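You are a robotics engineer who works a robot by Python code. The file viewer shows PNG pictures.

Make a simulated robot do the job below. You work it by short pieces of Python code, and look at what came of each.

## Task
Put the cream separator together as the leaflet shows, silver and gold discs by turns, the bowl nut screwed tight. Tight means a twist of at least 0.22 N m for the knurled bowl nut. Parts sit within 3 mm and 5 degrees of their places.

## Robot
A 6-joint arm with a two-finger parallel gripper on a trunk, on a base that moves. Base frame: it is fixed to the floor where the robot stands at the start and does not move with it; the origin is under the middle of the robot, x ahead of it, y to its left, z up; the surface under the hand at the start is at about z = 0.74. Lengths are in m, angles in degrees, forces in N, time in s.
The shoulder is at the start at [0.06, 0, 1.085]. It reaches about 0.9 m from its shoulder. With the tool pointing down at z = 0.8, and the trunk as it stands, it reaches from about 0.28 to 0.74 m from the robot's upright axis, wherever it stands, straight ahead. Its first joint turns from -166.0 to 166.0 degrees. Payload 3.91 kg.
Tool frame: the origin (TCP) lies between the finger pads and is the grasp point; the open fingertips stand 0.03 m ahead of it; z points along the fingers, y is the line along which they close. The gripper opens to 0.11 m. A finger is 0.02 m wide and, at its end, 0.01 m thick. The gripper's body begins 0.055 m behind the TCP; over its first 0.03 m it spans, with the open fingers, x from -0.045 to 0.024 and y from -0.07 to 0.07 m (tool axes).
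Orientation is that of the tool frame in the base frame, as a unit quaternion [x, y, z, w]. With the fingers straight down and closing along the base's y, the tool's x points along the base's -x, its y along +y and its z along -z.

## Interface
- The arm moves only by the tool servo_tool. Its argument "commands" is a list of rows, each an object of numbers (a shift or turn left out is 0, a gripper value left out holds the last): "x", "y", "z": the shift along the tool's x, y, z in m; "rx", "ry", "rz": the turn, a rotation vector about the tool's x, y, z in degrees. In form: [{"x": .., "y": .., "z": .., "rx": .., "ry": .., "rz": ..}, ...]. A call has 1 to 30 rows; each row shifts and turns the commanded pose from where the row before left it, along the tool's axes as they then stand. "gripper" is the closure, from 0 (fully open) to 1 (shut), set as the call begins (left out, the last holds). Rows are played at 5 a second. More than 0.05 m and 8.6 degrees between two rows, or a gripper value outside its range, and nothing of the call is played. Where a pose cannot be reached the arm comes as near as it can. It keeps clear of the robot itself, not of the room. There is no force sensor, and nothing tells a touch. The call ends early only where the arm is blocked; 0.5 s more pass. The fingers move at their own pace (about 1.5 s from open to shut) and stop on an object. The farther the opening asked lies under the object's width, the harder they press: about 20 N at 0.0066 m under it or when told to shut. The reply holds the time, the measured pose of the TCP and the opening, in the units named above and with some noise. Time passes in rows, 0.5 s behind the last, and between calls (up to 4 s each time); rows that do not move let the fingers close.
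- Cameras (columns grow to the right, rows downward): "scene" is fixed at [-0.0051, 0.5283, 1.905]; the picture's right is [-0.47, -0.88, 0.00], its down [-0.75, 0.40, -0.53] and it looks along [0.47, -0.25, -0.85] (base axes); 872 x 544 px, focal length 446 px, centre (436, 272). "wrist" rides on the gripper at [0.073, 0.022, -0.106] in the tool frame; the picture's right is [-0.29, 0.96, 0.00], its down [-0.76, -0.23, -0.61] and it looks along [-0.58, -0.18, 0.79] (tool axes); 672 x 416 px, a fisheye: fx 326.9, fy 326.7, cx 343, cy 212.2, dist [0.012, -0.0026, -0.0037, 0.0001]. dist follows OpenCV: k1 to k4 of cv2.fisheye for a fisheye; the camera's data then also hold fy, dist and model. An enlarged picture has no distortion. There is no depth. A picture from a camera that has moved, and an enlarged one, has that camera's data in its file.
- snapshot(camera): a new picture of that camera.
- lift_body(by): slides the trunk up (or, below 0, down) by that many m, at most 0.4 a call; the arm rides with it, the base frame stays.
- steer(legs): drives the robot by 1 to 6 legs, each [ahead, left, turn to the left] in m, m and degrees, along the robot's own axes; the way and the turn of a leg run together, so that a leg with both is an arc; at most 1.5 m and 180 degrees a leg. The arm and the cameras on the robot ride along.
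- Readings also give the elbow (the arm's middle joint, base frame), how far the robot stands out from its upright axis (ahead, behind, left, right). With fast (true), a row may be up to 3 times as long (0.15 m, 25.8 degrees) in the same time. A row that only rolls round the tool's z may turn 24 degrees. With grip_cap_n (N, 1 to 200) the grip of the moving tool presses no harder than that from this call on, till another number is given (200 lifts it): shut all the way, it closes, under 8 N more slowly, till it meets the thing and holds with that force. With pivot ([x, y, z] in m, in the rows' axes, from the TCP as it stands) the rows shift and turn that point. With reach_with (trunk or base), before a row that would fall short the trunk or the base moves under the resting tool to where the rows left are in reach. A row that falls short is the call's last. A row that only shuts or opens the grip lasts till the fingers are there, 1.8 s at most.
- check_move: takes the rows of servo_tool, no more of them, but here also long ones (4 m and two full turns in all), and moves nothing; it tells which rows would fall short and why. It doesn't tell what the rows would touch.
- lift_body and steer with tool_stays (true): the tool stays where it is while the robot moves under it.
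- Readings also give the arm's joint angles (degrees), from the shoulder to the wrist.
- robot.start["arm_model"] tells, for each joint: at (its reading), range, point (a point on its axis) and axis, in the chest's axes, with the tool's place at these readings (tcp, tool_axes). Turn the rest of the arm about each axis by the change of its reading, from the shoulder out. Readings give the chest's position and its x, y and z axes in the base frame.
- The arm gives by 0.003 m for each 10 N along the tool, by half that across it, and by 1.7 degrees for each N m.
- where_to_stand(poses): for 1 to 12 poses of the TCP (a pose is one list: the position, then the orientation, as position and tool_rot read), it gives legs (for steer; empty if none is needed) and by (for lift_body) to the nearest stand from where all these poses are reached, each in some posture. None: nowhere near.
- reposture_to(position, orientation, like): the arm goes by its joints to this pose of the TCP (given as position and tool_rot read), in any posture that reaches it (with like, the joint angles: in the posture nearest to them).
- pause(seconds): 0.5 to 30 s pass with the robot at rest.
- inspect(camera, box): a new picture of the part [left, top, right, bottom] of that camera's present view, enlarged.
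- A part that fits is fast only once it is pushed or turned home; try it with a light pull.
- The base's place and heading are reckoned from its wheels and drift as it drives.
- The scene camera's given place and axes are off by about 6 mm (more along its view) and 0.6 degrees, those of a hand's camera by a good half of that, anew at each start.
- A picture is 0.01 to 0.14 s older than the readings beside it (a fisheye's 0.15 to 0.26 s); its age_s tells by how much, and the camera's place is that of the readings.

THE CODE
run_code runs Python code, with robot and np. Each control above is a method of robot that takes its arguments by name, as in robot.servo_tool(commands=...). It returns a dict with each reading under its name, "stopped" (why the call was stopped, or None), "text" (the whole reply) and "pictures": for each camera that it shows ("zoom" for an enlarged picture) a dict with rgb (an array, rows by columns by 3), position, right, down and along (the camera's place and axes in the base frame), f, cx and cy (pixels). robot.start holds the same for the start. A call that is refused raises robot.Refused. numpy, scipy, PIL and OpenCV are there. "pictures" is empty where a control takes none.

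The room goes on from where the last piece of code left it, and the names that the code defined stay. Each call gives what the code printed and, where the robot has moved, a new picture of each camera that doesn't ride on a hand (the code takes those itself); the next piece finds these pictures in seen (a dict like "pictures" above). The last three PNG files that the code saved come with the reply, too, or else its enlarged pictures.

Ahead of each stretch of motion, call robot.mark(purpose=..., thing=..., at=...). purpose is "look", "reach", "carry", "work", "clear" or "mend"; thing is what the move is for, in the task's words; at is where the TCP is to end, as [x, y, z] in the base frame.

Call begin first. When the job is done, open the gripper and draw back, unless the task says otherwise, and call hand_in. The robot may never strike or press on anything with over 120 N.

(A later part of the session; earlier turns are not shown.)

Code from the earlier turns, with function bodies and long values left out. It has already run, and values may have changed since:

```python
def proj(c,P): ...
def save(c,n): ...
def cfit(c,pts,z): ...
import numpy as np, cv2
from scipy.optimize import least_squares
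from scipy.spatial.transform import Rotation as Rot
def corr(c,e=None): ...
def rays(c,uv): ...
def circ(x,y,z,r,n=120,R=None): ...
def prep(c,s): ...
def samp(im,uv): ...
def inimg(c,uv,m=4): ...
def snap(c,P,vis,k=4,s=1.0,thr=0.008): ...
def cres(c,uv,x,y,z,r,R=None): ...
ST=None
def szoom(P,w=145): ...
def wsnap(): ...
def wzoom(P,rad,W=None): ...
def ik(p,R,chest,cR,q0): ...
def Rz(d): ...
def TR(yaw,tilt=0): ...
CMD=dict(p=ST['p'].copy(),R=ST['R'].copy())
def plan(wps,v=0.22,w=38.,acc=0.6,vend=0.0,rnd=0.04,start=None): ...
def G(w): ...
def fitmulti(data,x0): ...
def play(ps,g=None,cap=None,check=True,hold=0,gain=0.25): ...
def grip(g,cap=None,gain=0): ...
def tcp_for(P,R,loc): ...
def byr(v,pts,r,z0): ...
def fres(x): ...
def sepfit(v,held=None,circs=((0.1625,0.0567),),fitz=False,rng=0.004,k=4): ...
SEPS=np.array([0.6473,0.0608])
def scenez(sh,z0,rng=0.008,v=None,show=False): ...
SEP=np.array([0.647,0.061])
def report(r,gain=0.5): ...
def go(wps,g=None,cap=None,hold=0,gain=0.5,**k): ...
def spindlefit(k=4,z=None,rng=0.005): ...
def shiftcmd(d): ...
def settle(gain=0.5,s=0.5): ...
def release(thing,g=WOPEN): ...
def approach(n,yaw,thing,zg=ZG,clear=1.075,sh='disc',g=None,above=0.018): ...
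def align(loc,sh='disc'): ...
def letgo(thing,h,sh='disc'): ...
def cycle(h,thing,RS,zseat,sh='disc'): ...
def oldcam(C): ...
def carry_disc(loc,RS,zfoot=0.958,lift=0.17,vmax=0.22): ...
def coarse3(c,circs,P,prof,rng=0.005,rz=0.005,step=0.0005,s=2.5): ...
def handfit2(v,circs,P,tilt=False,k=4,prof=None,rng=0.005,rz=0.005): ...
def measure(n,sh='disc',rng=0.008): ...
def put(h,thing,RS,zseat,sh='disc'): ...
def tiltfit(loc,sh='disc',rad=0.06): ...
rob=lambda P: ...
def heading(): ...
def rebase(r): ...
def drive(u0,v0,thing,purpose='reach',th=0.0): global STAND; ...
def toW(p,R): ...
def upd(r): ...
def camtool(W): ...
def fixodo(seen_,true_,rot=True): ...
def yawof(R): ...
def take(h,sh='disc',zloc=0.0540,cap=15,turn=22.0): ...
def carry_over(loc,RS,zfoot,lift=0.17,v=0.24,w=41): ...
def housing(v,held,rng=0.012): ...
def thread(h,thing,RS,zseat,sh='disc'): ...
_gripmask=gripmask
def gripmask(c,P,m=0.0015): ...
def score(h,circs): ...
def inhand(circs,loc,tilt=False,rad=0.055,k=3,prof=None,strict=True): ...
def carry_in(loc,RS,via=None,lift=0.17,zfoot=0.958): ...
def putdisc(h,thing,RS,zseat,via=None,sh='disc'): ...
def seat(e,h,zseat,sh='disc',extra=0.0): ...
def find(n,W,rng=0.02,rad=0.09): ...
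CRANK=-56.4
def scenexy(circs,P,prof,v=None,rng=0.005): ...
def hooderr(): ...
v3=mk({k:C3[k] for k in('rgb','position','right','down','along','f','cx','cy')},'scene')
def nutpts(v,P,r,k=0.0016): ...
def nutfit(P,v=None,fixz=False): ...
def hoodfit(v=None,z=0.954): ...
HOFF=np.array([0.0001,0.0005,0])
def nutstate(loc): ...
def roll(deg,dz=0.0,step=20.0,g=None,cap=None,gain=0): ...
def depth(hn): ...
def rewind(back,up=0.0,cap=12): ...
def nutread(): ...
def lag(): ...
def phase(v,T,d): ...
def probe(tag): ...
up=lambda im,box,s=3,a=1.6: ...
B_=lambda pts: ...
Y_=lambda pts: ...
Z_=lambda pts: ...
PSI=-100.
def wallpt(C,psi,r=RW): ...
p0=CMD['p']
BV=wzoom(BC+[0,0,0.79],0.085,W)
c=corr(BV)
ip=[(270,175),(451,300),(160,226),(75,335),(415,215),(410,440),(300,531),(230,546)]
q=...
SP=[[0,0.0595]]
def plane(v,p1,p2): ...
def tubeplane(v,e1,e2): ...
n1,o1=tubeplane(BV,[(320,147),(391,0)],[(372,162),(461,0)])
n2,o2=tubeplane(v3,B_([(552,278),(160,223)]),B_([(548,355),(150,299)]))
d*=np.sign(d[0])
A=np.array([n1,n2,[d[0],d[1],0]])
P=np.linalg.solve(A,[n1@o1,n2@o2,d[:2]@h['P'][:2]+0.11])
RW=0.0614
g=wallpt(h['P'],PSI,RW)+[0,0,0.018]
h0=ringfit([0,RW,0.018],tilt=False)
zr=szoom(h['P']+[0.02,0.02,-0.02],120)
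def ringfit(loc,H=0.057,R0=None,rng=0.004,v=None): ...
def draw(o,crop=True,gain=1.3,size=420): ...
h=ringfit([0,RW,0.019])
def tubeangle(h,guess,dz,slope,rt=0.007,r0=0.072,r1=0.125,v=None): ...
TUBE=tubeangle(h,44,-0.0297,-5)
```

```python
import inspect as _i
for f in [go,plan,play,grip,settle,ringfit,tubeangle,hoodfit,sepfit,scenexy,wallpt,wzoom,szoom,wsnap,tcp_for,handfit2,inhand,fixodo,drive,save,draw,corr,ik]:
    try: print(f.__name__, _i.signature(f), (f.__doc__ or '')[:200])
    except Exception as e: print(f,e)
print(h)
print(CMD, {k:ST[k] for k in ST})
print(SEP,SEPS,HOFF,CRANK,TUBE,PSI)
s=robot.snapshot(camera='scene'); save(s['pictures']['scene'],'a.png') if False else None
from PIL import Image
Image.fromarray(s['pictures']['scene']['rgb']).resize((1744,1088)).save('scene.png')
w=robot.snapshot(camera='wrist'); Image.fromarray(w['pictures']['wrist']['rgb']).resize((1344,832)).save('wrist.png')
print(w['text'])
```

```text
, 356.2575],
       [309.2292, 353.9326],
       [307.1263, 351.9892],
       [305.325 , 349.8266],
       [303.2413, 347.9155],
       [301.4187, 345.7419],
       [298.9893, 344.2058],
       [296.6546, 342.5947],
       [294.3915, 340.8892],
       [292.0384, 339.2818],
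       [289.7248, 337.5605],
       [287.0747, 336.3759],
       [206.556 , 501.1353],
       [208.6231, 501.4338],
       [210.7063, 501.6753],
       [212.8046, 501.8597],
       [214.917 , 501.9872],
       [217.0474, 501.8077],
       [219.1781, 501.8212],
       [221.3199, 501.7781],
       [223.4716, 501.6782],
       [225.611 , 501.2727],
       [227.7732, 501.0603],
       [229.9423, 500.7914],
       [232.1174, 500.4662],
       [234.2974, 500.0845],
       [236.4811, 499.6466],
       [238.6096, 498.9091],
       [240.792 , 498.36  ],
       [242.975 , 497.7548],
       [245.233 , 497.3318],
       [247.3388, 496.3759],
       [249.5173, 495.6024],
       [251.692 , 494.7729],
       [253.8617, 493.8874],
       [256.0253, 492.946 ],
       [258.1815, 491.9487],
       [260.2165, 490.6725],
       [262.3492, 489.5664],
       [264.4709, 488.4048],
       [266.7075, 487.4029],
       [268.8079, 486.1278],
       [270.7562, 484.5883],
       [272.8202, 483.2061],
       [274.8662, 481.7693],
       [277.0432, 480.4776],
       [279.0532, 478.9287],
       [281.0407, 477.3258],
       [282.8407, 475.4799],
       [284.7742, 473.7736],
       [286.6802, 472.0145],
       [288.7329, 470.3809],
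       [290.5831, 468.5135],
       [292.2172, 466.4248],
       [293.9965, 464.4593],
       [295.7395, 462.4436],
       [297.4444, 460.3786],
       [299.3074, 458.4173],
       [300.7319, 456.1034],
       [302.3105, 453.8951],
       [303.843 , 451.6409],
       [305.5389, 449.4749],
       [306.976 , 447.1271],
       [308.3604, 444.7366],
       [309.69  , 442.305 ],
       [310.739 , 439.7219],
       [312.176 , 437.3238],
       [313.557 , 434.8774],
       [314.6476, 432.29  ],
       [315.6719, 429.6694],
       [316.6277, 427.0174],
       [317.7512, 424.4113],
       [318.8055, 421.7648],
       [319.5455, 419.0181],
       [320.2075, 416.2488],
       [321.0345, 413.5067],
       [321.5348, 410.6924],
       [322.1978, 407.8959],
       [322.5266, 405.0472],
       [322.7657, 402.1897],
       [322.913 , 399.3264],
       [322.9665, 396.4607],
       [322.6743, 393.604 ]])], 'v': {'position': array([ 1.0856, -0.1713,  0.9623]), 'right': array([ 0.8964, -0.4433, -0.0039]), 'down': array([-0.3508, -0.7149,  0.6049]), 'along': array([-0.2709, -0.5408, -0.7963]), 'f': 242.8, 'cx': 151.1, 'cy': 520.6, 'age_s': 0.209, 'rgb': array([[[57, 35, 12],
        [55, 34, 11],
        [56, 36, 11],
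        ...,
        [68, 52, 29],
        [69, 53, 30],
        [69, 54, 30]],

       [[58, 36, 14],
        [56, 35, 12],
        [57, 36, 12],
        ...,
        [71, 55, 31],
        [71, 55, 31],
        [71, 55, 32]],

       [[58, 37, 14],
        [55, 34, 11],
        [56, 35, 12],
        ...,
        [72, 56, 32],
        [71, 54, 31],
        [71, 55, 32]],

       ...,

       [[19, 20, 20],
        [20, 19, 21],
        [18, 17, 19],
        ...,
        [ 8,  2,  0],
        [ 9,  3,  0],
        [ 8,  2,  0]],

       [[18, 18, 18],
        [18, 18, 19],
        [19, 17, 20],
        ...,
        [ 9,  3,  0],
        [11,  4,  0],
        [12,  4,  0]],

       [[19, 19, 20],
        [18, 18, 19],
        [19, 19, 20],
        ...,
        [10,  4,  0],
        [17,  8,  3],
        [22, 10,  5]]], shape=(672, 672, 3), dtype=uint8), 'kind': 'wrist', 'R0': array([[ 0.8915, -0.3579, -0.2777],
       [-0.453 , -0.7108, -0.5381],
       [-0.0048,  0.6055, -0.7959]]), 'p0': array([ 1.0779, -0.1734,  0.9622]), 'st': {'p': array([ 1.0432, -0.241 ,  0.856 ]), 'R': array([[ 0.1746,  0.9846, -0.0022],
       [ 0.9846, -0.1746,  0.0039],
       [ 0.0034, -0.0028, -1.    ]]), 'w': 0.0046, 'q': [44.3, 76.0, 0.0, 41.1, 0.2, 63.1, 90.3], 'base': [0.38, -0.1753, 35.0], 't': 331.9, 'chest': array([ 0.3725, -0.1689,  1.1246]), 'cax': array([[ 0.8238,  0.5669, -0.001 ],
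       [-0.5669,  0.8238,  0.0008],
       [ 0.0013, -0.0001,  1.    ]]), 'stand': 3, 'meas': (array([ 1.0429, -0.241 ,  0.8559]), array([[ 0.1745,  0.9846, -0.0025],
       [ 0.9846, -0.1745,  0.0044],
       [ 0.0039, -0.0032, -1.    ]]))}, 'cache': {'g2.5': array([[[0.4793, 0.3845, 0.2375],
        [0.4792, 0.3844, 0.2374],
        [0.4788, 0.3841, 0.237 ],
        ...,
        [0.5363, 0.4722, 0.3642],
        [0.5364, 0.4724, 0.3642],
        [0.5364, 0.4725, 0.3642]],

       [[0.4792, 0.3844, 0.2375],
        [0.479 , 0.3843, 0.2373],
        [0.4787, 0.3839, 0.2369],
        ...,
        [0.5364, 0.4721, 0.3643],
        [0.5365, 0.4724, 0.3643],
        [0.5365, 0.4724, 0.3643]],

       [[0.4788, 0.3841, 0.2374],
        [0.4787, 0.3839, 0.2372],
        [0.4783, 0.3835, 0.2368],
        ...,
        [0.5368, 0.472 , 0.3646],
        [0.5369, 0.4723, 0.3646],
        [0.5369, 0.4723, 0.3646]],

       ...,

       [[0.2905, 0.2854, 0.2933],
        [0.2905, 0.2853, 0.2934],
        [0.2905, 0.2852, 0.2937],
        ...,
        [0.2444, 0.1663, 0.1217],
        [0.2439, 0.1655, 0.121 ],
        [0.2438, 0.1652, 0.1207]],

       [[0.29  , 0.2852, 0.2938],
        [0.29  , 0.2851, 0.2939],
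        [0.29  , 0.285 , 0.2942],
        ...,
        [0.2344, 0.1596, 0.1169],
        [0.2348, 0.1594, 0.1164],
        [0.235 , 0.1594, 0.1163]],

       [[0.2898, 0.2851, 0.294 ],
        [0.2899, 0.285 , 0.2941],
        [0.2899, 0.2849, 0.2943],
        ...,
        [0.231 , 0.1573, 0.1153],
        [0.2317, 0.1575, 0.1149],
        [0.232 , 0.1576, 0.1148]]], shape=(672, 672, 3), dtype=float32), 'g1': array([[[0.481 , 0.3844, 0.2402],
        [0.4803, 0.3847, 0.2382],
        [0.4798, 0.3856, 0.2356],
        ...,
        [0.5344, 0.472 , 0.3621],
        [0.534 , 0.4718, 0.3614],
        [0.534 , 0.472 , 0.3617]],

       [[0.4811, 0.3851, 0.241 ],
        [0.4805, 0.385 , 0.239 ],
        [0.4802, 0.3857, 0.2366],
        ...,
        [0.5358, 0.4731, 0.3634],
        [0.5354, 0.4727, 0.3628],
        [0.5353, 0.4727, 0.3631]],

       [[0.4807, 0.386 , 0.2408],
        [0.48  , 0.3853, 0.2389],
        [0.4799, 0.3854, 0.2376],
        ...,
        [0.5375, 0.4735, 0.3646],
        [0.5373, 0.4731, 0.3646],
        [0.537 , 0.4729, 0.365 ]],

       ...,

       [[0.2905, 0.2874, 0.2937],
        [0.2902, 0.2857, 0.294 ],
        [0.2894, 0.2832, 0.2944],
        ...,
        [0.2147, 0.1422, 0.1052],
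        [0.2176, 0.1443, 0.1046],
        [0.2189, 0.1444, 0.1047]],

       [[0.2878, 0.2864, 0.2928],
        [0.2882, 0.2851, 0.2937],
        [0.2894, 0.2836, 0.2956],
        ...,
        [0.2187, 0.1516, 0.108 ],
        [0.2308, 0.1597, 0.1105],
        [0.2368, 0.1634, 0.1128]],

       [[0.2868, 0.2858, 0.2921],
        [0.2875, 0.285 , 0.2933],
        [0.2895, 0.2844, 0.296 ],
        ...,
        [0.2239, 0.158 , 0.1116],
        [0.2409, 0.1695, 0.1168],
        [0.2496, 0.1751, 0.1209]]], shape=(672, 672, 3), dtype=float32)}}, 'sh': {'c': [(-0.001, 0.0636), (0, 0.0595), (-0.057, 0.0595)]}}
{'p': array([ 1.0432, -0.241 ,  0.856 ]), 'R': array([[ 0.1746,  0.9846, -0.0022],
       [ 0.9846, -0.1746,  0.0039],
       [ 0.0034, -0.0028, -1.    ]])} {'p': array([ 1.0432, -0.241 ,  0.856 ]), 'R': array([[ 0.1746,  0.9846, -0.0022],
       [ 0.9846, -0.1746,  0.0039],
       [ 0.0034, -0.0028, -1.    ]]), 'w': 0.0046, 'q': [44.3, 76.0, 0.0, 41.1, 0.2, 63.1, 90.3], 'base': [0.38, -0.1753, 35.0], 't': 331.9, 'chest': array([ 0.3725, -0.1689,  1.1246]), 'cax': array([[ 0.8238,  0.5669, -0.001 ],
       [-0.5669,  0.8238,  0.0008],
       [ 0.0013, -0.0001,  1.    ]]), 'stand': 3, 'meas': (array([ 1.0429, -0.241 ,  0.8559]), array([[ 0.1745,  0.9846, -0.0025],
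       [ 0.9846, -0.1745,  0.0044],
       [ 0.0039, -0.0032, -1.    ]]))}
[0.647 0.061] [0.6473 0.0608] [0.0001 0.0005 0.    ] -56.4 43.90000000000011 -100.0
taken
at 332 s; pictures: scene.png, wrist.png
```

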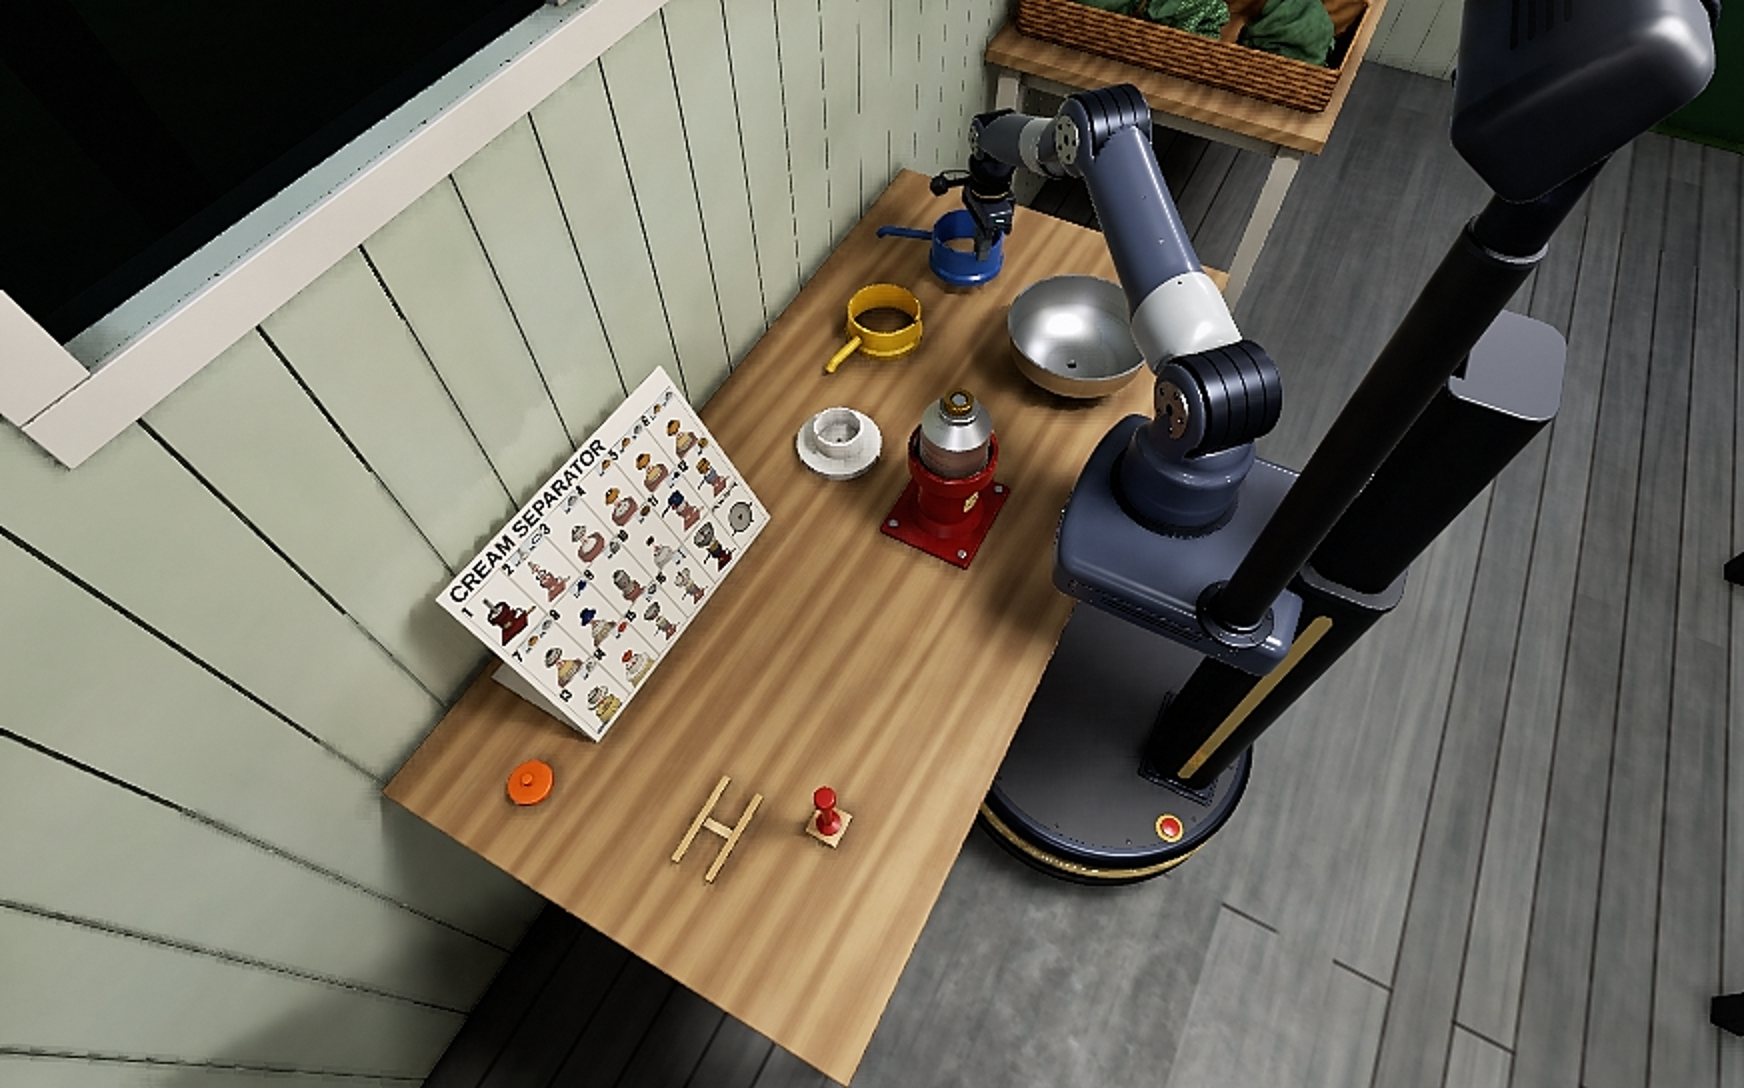

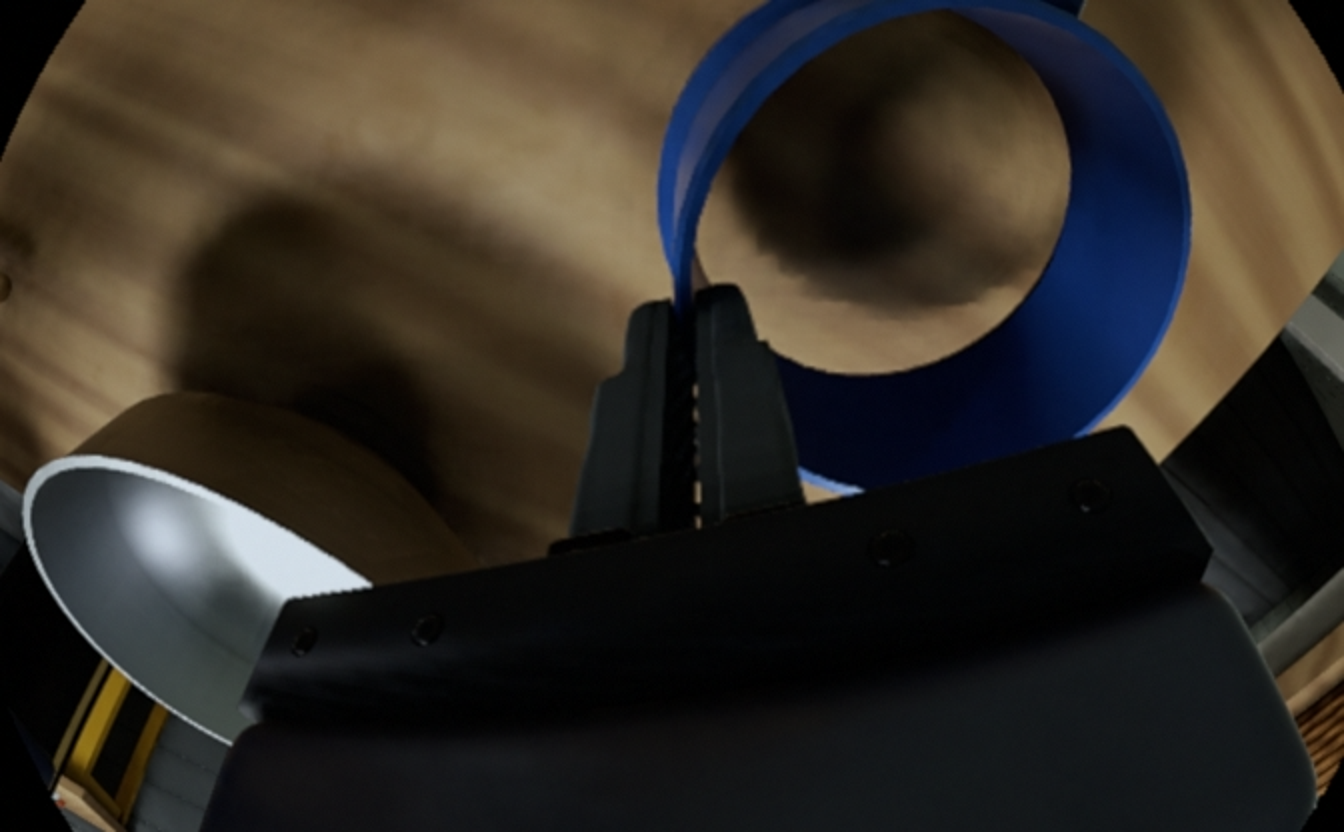

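```python
Rt0=ST['R'].copy()
RIN=Rt0.T@h['R']            # ring axes in the tool frame (ring frame = world frame at pick-up)
LOC=h['loc'].copy()
DY=143.6-TUBE
Rgoal=Rz(DY)@RIN.T
print(yawof(Rgoal), np.round(Rgoal,3))
top=np.r_[SEP,1.022+0.067]
Pg=tcp_for(top,Rgoal,LOC); print(Pg)
wps=[(np.array([1.025,-0.232,0.99]),TR(-95),0.08),(np.array([0.80,-0.09,Pg[2]+0.004]),TR(-32),0.08),(Pg,Rgoal)]
ps=plan(wps); print(len(ps))
q=np.array(ST['q'])
for p,R in ps[::2]+[ps[-1]]:
    print(np.round(p,3),round(yawof(R),1))
```

```text
-0.3588448817334531 [[-1.     0.006  0.01 ]
 [ 0.006  1.     0.018]
 [-0.01   0.018 -1.   ]]
[ 0.6468 -0.0005  1.1064]
19
[ 1.042 -0.24   0.868] -99.6
[ 1.03  -0.234  0.941] -96.8
[ 1.    -0.216  0.998] -88.7
[ 0.95  -0.185  1.03 ] -74.1
[ 0.899 -0.152  1.058] -59.6
[ 0.847 -0.119  1.085] -45.1
[ 0.789 -0.084  1.105] -30.5
[ 0.723 -0.045  1.108] -16.0
[ 0.667 -0.012  1.107] -4.4
[ 0.647 -0.001  1.106] -0.4
[ 0.647 -0.001  1.106] -0.4
at 332 s; pictures: none, as the robot has not moved
```

```python
robot.mark(purpose='carry',thing='blue spout',at=Pg.tolist())
r=play(ps,gain=0.5)
settle()
print(np.round(ST['p'],4),ST['w'],ST['q'])
h=ringfit(LOC,R0=ST['R']@RIN)
hf=hoodfit()
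print({k:hf[k] for k in 'xyz'})
save(wsnap(),'w.png')
save(szoom(np.r_[SEP,0.99],200),'s.png')
```

```text
t 336.8 cmd [ 0.6468 -0.0005  1.1064] err [-1.8 -0.5 -3.5] deg [-0.11 -0.47  0.03] w 0.0046 q [3.9, 0.4, 0.0, 116.9, 0.3, 61.4, 30.8] 
t 337.3 cmd [ 0.6459 -0.0008  1.1046] err [-0.8 -0.2 -1.7] deg [-0.05 -0.19  0.01] w 0.0046 q [3.9, 0.4, 0.0, 116.8, 0.3, 61.4, 30.8] 
[ 0.6455 -0.0009  1.1037] 0.0046 [3.9, 0.4, 0.0, 116.8, 0.3, 61.4, 30.8]
  ring top [0.6459 0.0605 1.0861] tool [ 0.28 61.04 18.67] tilt [-0.41 -0.19] med 0.48 [107, 117, 96]
  centre [0.6463 0.0592 0.9548] tool mm [  2.11  57.56 149.88] tilt [0. 0.] med 0.24 64
{'x': np.float64(0.6462697403539563), 'y': np.float64(0.059156503785776055), 'z': np.float64(0.954826467520673)}
at 337 s; pictures: scene, w.png, s.png
```

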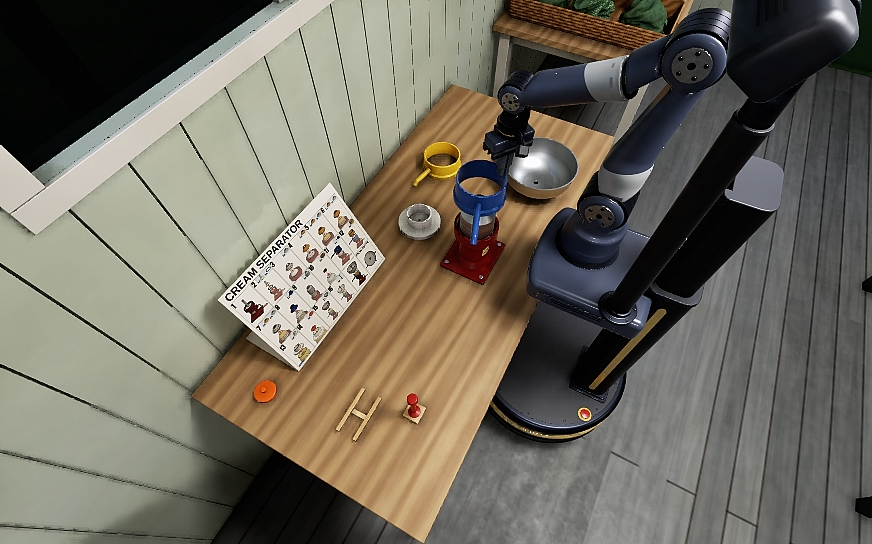

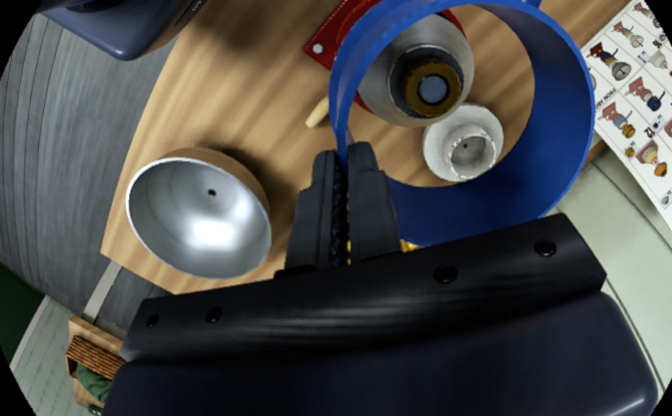

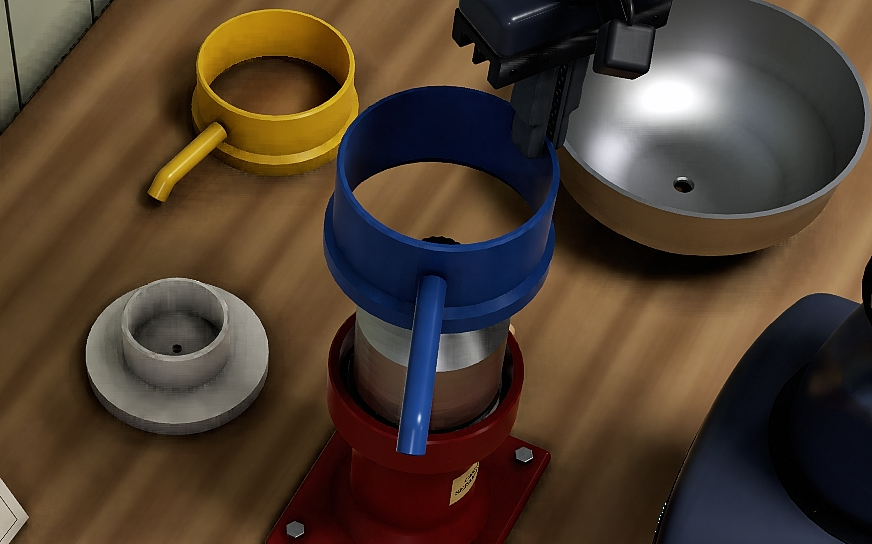

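```python
sv=szoom(np.r_[SEP,0.99],110)
def ringscene(P,v=None):
    if v is None: v=szoom(np.array(P)-[0,0,0.04],110)
    return scenexy([(0,0.0595),(-0.001,0.0636)],P,[(-0.057,0.0636),(0,0.0636)],v=v)
o=ringscene(h['P'],sv)
try: save(draw(o),'o.png')
except Exception as e: print(e, type(o))
print(tubeangle(h,143.6,-0.0297,-5,v=sv))
save(sv,'s.png')
```

```text
scene xy [0.6449 0.0635] off [ 2.4 -2.7] 0.51 158
  tube scene 144.7 score 0.08 width 1.4
144.69999999999948
at 337 s; pictures: o.png, s.png
```

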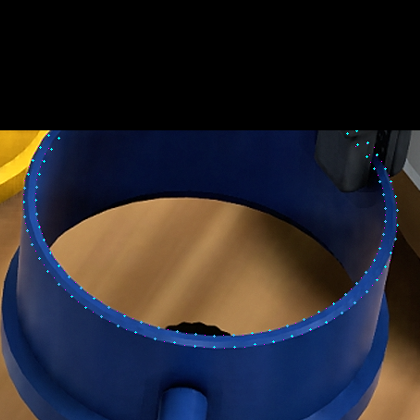

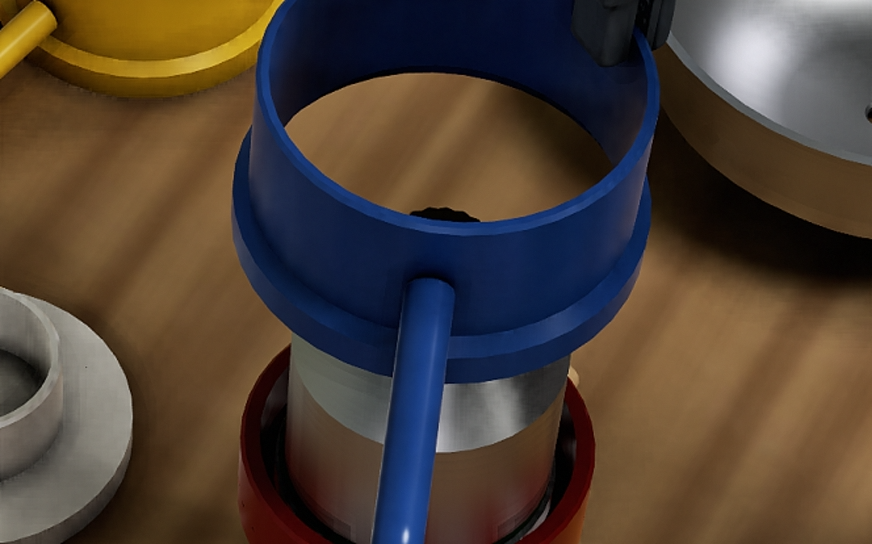

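```python
def Rcorr(h,R,f=1.0):
    rv=Rot.from_matrix(h['R']).as_rotvec(); rv[2]=0
    return Rot.from_rotvec(-f*rv).as_matrix()@R
RIN=ST['R'].T@h['R']; LOC=h['loc'].copy()
Rg=Rz(-0.5)@Rcorr(h,ST['R'],0.8)
top=np.array([0.6465,0.0590,0.916+0.067])
Pg=tcp_for(top,Rg,LOC); print(Pg, ST['p'], CMD['p'])
robot.mark(purpose='carry',thing='blue spout',at=Pg.tolist())
r=go([(Pg,Rg)],v=0.12)
settle()
h=ringfit(LOC,R0=ST['R']@RIN)
hf=hoodfit()
o=ringscene(h['P'])
save(draw(o),'o.png'); save(draw(hf),'hf.png')
save(wsnap(),'w.png')
```

```text
[ 0.6456 -0.0024  1.0003] [ 0.6455 -0.0009  1.1037] [ 0.6455 -0.0009  1.1037]
t 338.7 cmd [ 0.6456 -0.0024  1.0003] err [-0.2 -0.1  0.6] deg [-0.02  0.04  0.48] w 0.0046 q [4.4, 15.1, 0.0, 125.4, 1.2, 38.3, 29.5] 
t 339.2 cmd [ 0.6455 -0.0025  1.0006] err [-0.  -0.   0.8] deg [ 0.06 -0.    0.25] w 0.0046 q [4.5, 15.0, 0.0, 125.3, 1.2, 38.4, 29.5] 
  ring top [0.646  0.0593 0.9831] tool [ 0.21 61.45 19.37] tilt [-0.42 -1.37] med 0.25 [99, 117, 46]
  centre [0.6471 0.0585 0.9541] tool mm [-0.54 59.98 48.36] tilt [-0.  0.] med 0.24 83
  scene xy [0.6464 0.0615] off [ 0.9 -0.7] 1.18 219
at 339 s; pictures: scene, o.png, hf.png, w.png
```

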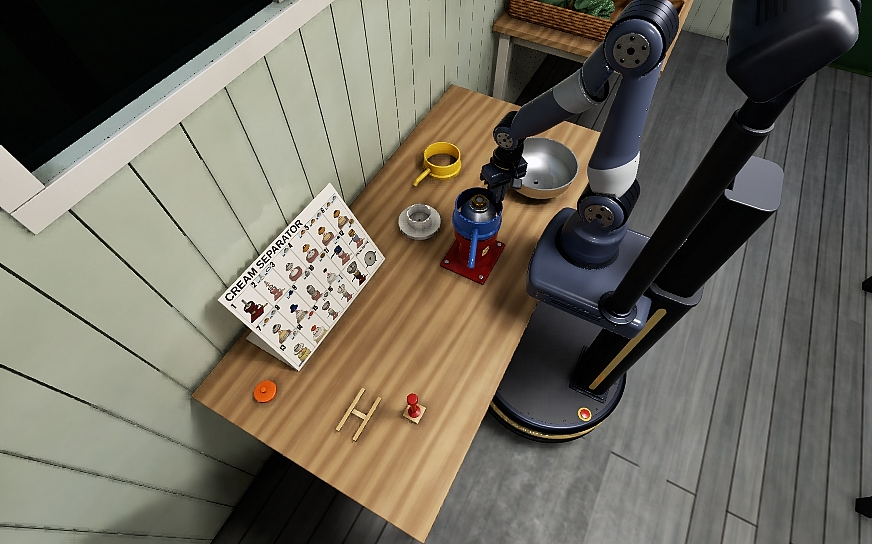

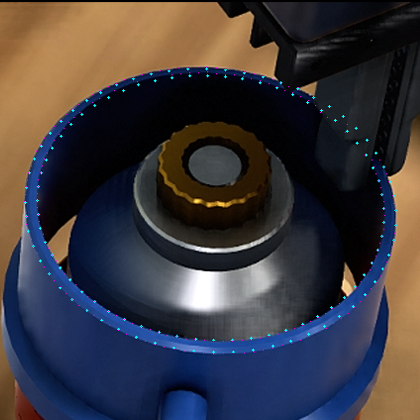

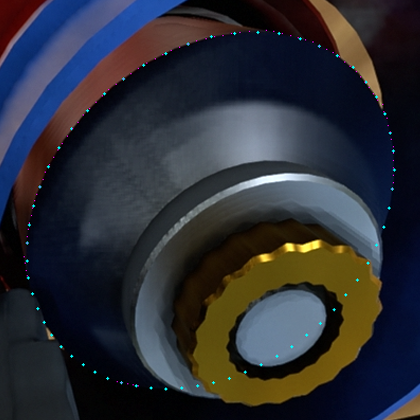

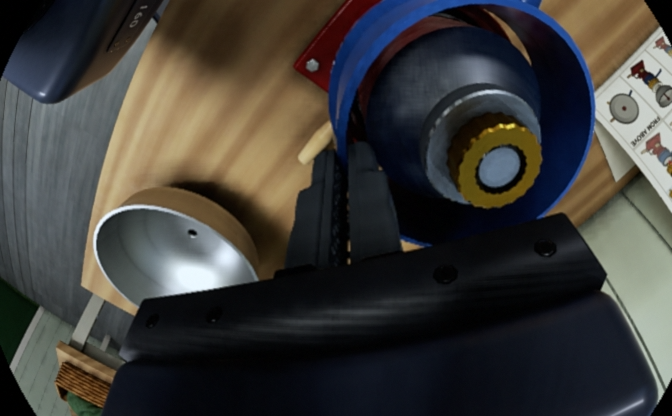

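```python
Pt=ST['p']+ST['R']@LOC; Rr=ST['R']@RIN
print('top by earlier in-hand fit',np.round(Pt,4),'tilt',np.round(np.degrees(Rot.from_matrix(Rr).as_rotvec()),2))
sv=szoom(np.r_[SEP,0.94],100)
o=scenexy([(-0.067,0.0693),(-0.057,0.0693)],Pt,[(-0.067,0.0690),(-0.057,0.0690),(-0.052,0.0633),(0,0.0633)],v=sv)
save(draw(o,size=700),'o.png')
h2=dict(h); h2['P']=np.r_[0.6464,0.0615,Pt[2]]; h2['R']=np.eye(3)
tubeangle(h2,143.6,-0.0297,-5,v=szoom(np.r_[0.60,0.10,0.95],130))
save(sv,'s.png')
```

```text
top by earlier in-hand fit [0.6459 0.0589 0.9837] tilt [ 0.   -0.37 99.66]
  scene xy [0.6479 0.0618] off [-0.6 -1. ] 1.14 94
  tube scene 143.7 score 0.48 width 0.2
at 339 s; pictures: o.png, s.png
```

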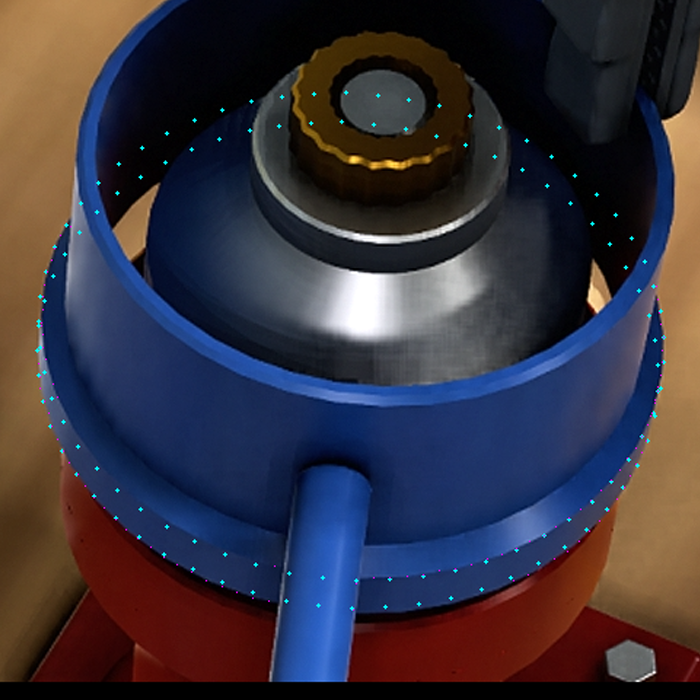

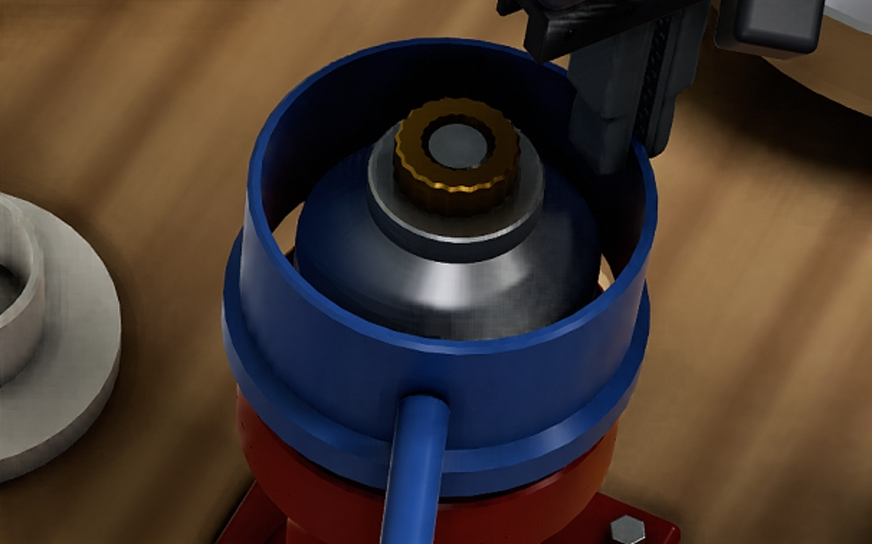

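```python
base=Pt+np.array([0,0,-0.067])
locb=ST['R'].T@(base-ST['p'])
Rg=Rot.from_rotvec(np.radians([0.1,0.7,0])).as_matrix()@ST['R']
b1=base+np.array([0.0001,-0.0010,-0.008]); b2=b1+np.array([0,0,-0.0095])
P1=tcp_for(b1,Rg,locb); P2=tcp_for(b2,Rg,locb); print(P1,P2,'fingertip z',P2[2]-0.03,'base',b2[2])
robot.mark(purpose='carry',thing='blue spout',at=P2.tolist())
r=go([(P1,Rg,0.003),(P2,Rg)],v=0.025,gain=0)
settle(0)
print(ST['meas'][0])
h3=ringfit(LOC,R0=ST['R']@RIN)
hf=hoodfit()
o=ringscene(h3['P'])
save(szoom(np.r_[SEP,0.94],100),'s.png'); save(wzoom(ST['p']+ST['R']@np.array([0,0.01,0.03]),0.04),'w.png')
```

```text
[ 0.6466 -0.0037  0.9929] [ 0.6466 -0.0037  0.9834] fingertip z 0.9534197323736684 base 0.8992441269960635
t 340.3 cmd [ 0.6466 -0.0037  0.9834] err [-1.3  1.9 -1.1] deg [-0.07  0.07 -0.24] w 0.0046 q [4.9, 18.7, 0.0, 125.8, 1.9, 34.8, 28.8] 
t 340.8 cmd [ 0.6466 -0.0037  0.9834] err [-1.5  1.8 -0.8] deg [-0.06  0.06 -0.23] w 0.0046 q [4.9, 18.7, 0.0, 125.8, 1.9, 34.8, 28.7] 
[ 0.6452 -0.0018  0.9826]
  ring top [0.6469 0.0581 0.9658] tool [ 0.24 61.35 19.15] tilt [ 0.27 -0.54] med 0.29 [96, 117, 51]
  centre [0.647  0.058  0.9545] tool mm [ 0.12 60.9  30.44] tilt [0. 0.] med 0.24 77
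  scene xy [0.6469 0.0612] off [ 0.4 -0.4] 0.55 224
at 341 s; pictures: scene, s.png, w.png
```

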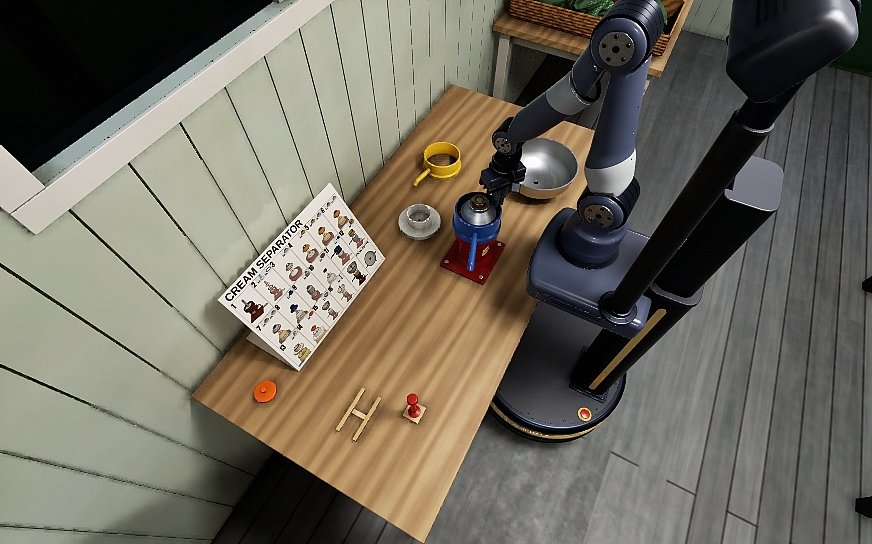

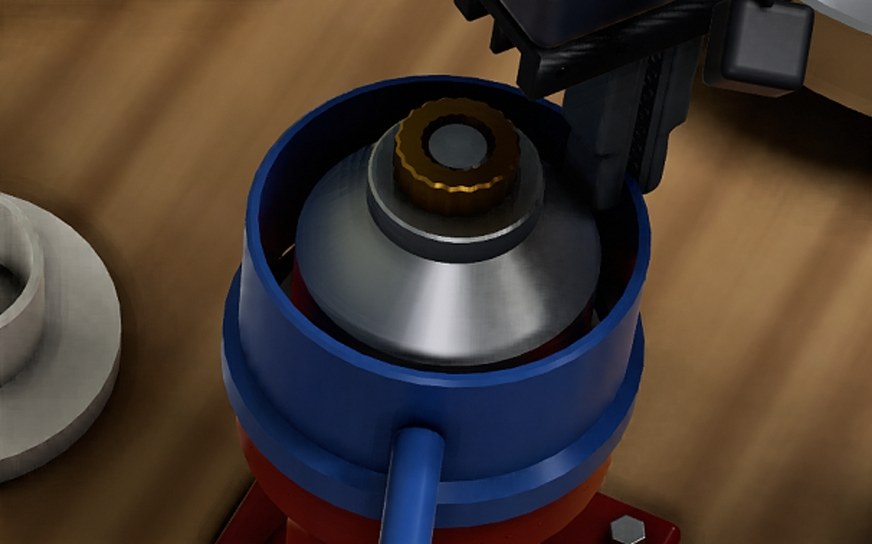

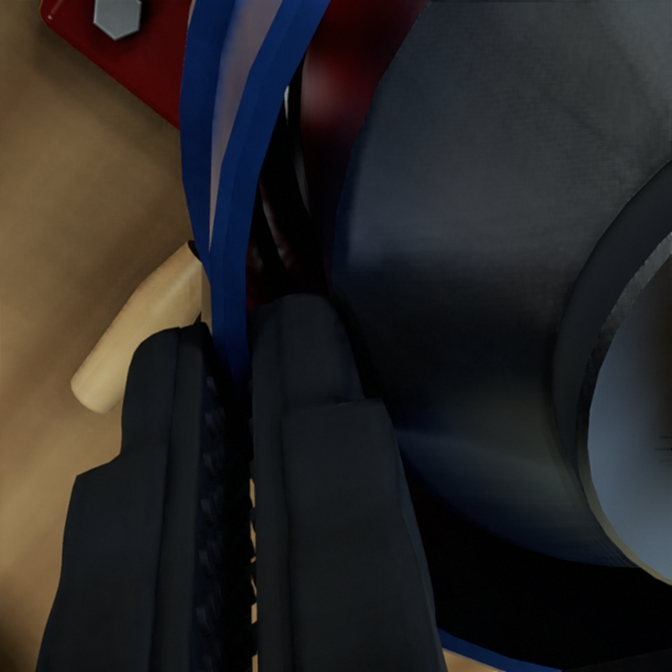

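```python
robot.mark(purpose='clear',thing='blue spout',at=(CMD['p']+[0,-0.0005,0]).tolist())
p=CMD['p']+np.array([0,-0.0005,0]); R=CMD['R'].copy()
r=play([(p,R),(p,R)],g=G(0.0082),cap=20,gain=0)
print(ST['meas'][0],ST['w'])
h4=ringfit(LOC+[0,0,0.005],R0=Rz(DY),rng=0.006)
o=ringscene(np.r_[SEP,0.9595])
save(draw(o,size=600),'o.png')
save(szoom(np.r_[SEP,0.94],100),'s.png'); save(wsnap(),'w.png')
```

```text
t 341.4 cmd [ 0.6466 -0.0042  0.9834] err [ 0.2  0.8 -0.9] deg [-0.35 -0.02 -0.37] w 0.0074 q [4.8, 18.7, 0.0, 125.8, 1.4, 34.8, 29.3] 
[ 0.6469 -0.0034  0.9825] 0.0074
  ring top [0.6464 0.0585 0.9624] tool [ 0.69 62.09 22.55] tilt [-1.45 -0.68] med 0.44 [106, 113, 52]
  scene xy [0.6481 0.0599] off [-0.8  0.9] 0.53 229
at 341 s; pictures: scene, o.png, s.png, w.png
```

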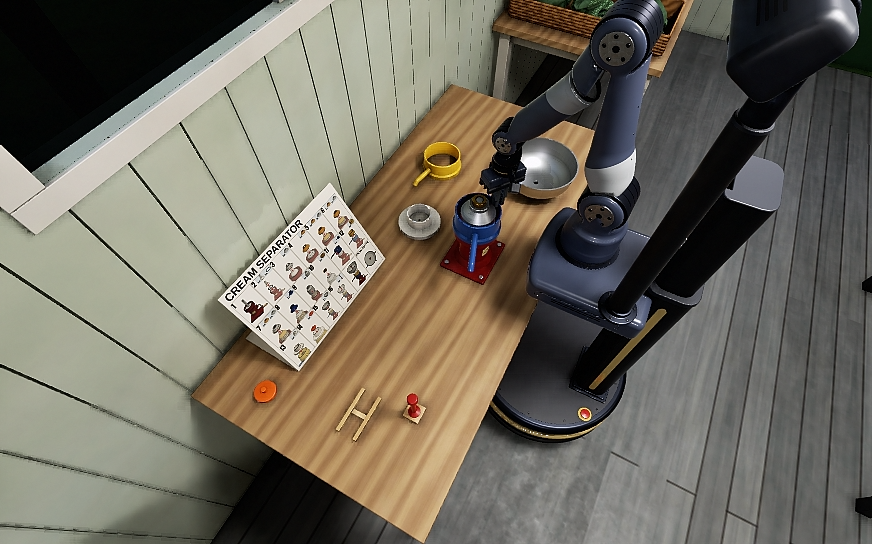

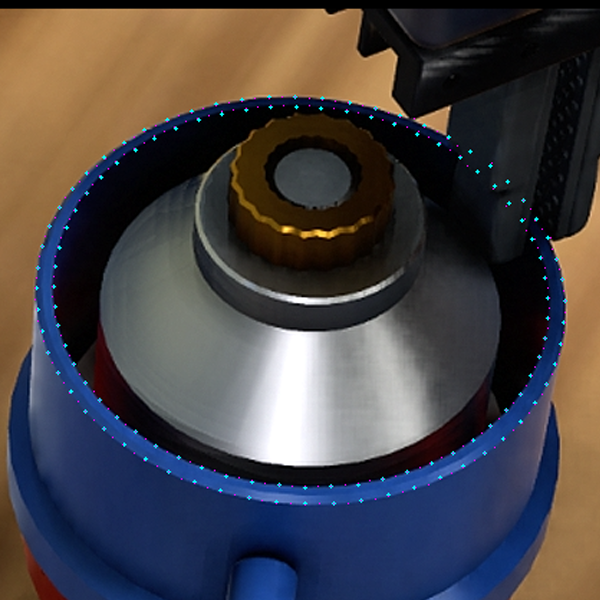

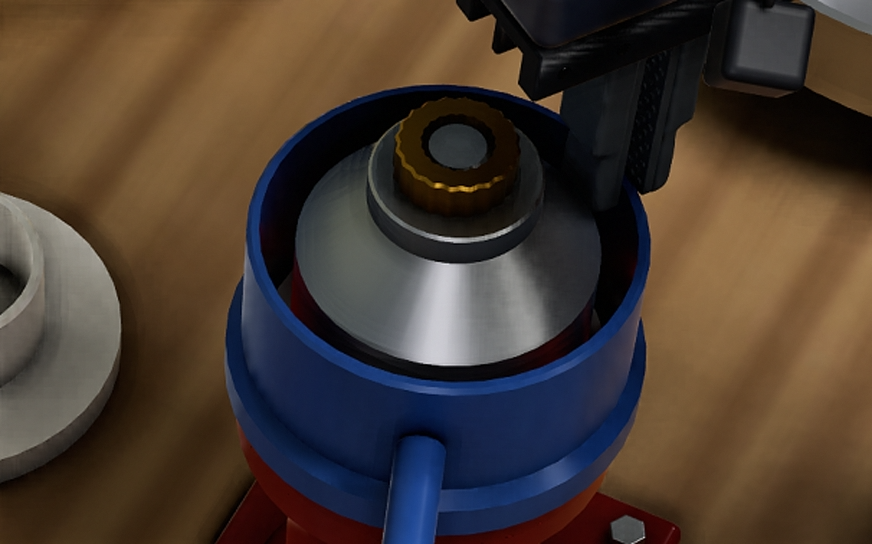

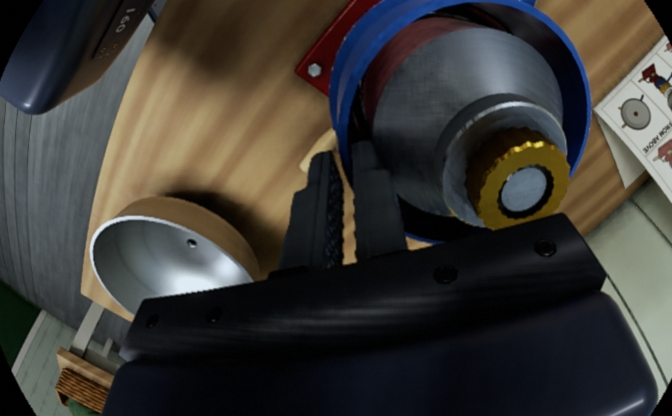

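```python
YC=np.array([1.0375,-0.0417,0.7975]); PSI=-80.0
Wp=wallpt(YC[:2],PSI,0.0614); print(Wp)
Wp=np.array(Wp)[:2]
Ph=np.r_[Wp,YC[2]+0.03+0.025]
p0=CMD['p'].copy(); R0=CMD['R'].copy()
robot.mark(purpose='clear',thing='blue spout',at=(p0+[0,0,0.03]).tolist())
wps=[(p0+[0,0.0005,0.045],R0,0.015),(np.array([0.76,-0.04,1.03]),TR(-25),0.06),(np.r_[Wp,0.95],TR(PSI),0.06),(Ph,TR(PSI))]
ps=plan(wps)
for p,R in ps: print(np.round(p,3),round(yawof(R),1))
```

```text
Traceback (most recent call last):
  File "code112", line 2, in <module>
    Wp=wallpt(YC[:2],PSI,0.0614); print(Wp)
  File "code99", line 5, in wallpt
    def wallpt(C,psi,r=RW): return C-TR(psi)[:,1]*r
                                   ~^~~~~~~~~~~~~~~
ValueError: operands could not be broadcast together with shapes (2,) (3,)
at 341 s; pictures: none, as the robot has not moved
```

```python
Wp=wallpt(YC,PSI,0.0614)[:2]; print(Wp)
Ph=np.r_[Wp,YC[2]+0.03+0.025]
p0=CMD['p'].copy(); R0=CMD['R'].copy()
wps=[(p0+[0,0.0005,0.05],R0,0.02),(np.array([0.77,-0.03,1.04]),TR(-27),0.08),(np.r_[Wp-[0.01,0],0.95],TR(PSI+3),0.08),(Ph,TR(PSI))]
ps=plan(wps)
for p,R in ps: print(np.round(p,3),round(yawof(R),1))
sv=szoom(YC-[0,0,0.02],110)
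o=scenexy([(0,0.0595),(-0.001,0.0636)],YC,[(-0.047,0.0636),(0,0.0636)],v=sv)
save(draw(o,size=600),'o.png')
```

```text
[ 0.977  -0.0524]
[ 0.647 -0.004  0.995] -0.4
[ 0.649 -0.004  1.026] -0.4
[ 0.676 -0.01   1.035] -6.7
[ 0.709 -0.017  1.037] -13.9
[ 0.742 -0.024  1.036] -21.1
[ 0.773 -0.029  1.032] -28.3
[ 0.803 -0.034  1.024] -35.5
[ 0.832 -0.037  1.012] -42.6
[ 0.86  -0.04   0.999] -49.8
[ 0.888 -0.043  0.986] -57.0
[ 0.917 -0.047  0.973] -64.2
[ 0.941 -0.049  0.955] -71.4
[ 0.959 -0.051  0.93 ] -77.3
[ 0.97  -0.052  0.901] -78.4
[ 0.975 -0.052  0.875] -79.3
[ 0.976 -0.052  0.859] -79.8
[ 0.977 -0.052  0.852] -80.0
  scene xy [ 1.0374 -0.0412] off [-390.1  102. ] 0.46 222
at 341 s; pictures: o.png
```

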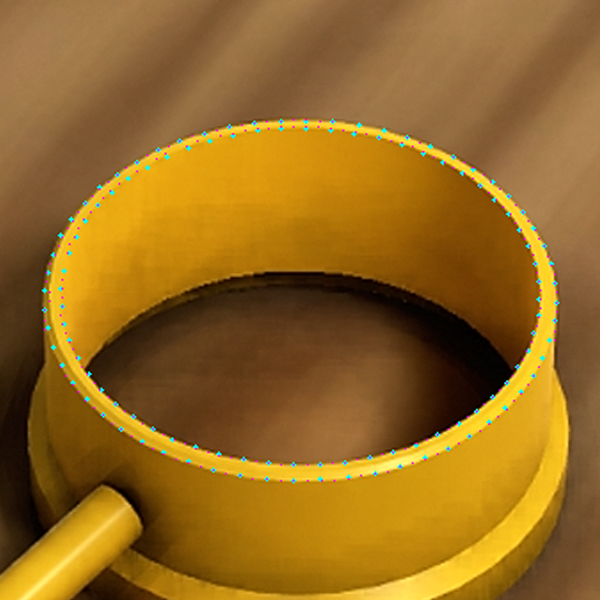

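```python
robot.mark(purpose='reach',thing='yellow spout',at=Ph.tolist())
r=play(ps,gain=0.5)
settle()
locy=ST['R'].T@(YC-ST['p'])
hy=ringfit(locy,H=0.0475,R0=np.eye(3),rng=0.006)
print(hy['P']-YC)
o=ringscene(np.r_[SEP,0.9595])
save(draw(o,size=600),'o.png')
hb=dict(h); hb['P']=np.r_[o['x'],o['y'],0.9595]; hb['R']=np.eye(3)
tubeangle(hb,143.6,-0.0297,-5,v=szoom(np.r_[0.60,0.10,0.93],130))
save(szoom(np.r_[SEP,0.92],130),'s.png'); save(wsnap(),'w.png')
```

```text
t 345.8 cmd [ 0.977  -0.0524  0.8525] err [-1.2 -0.8 -1. ] deg [ 0.25  0.05 -0.02] w 0.009 q [26.3, 66.6, 0.0, 63.3, 0.4, 50.1, 88.1] 
t 346.3 cmd [ 0.9764 -0.0527  0.852 ] err [-0.7 -0.3 -0.5] deg [ 0.09  0.12 -0.01] w 0.009 q [26.2, 66.6, 0.0, 63.3, 0.4, 50.2, 88.1] 
  ring top [ 1.0379 -0.0418  0.7979] tool [-0.01 62.86 53.72] tilt [0.19 0.16] med 0.26 [139, 164, 104]
[ 0.0004 -0.0001  0.0004]
  scene xy [0.6481 0.0599] off [-0.8  0.9] 0.49 240
  tube scene 143.75 score 0.51 width 0.3
at 346 s; pictures: scene, o.png, s.png, w.png
```

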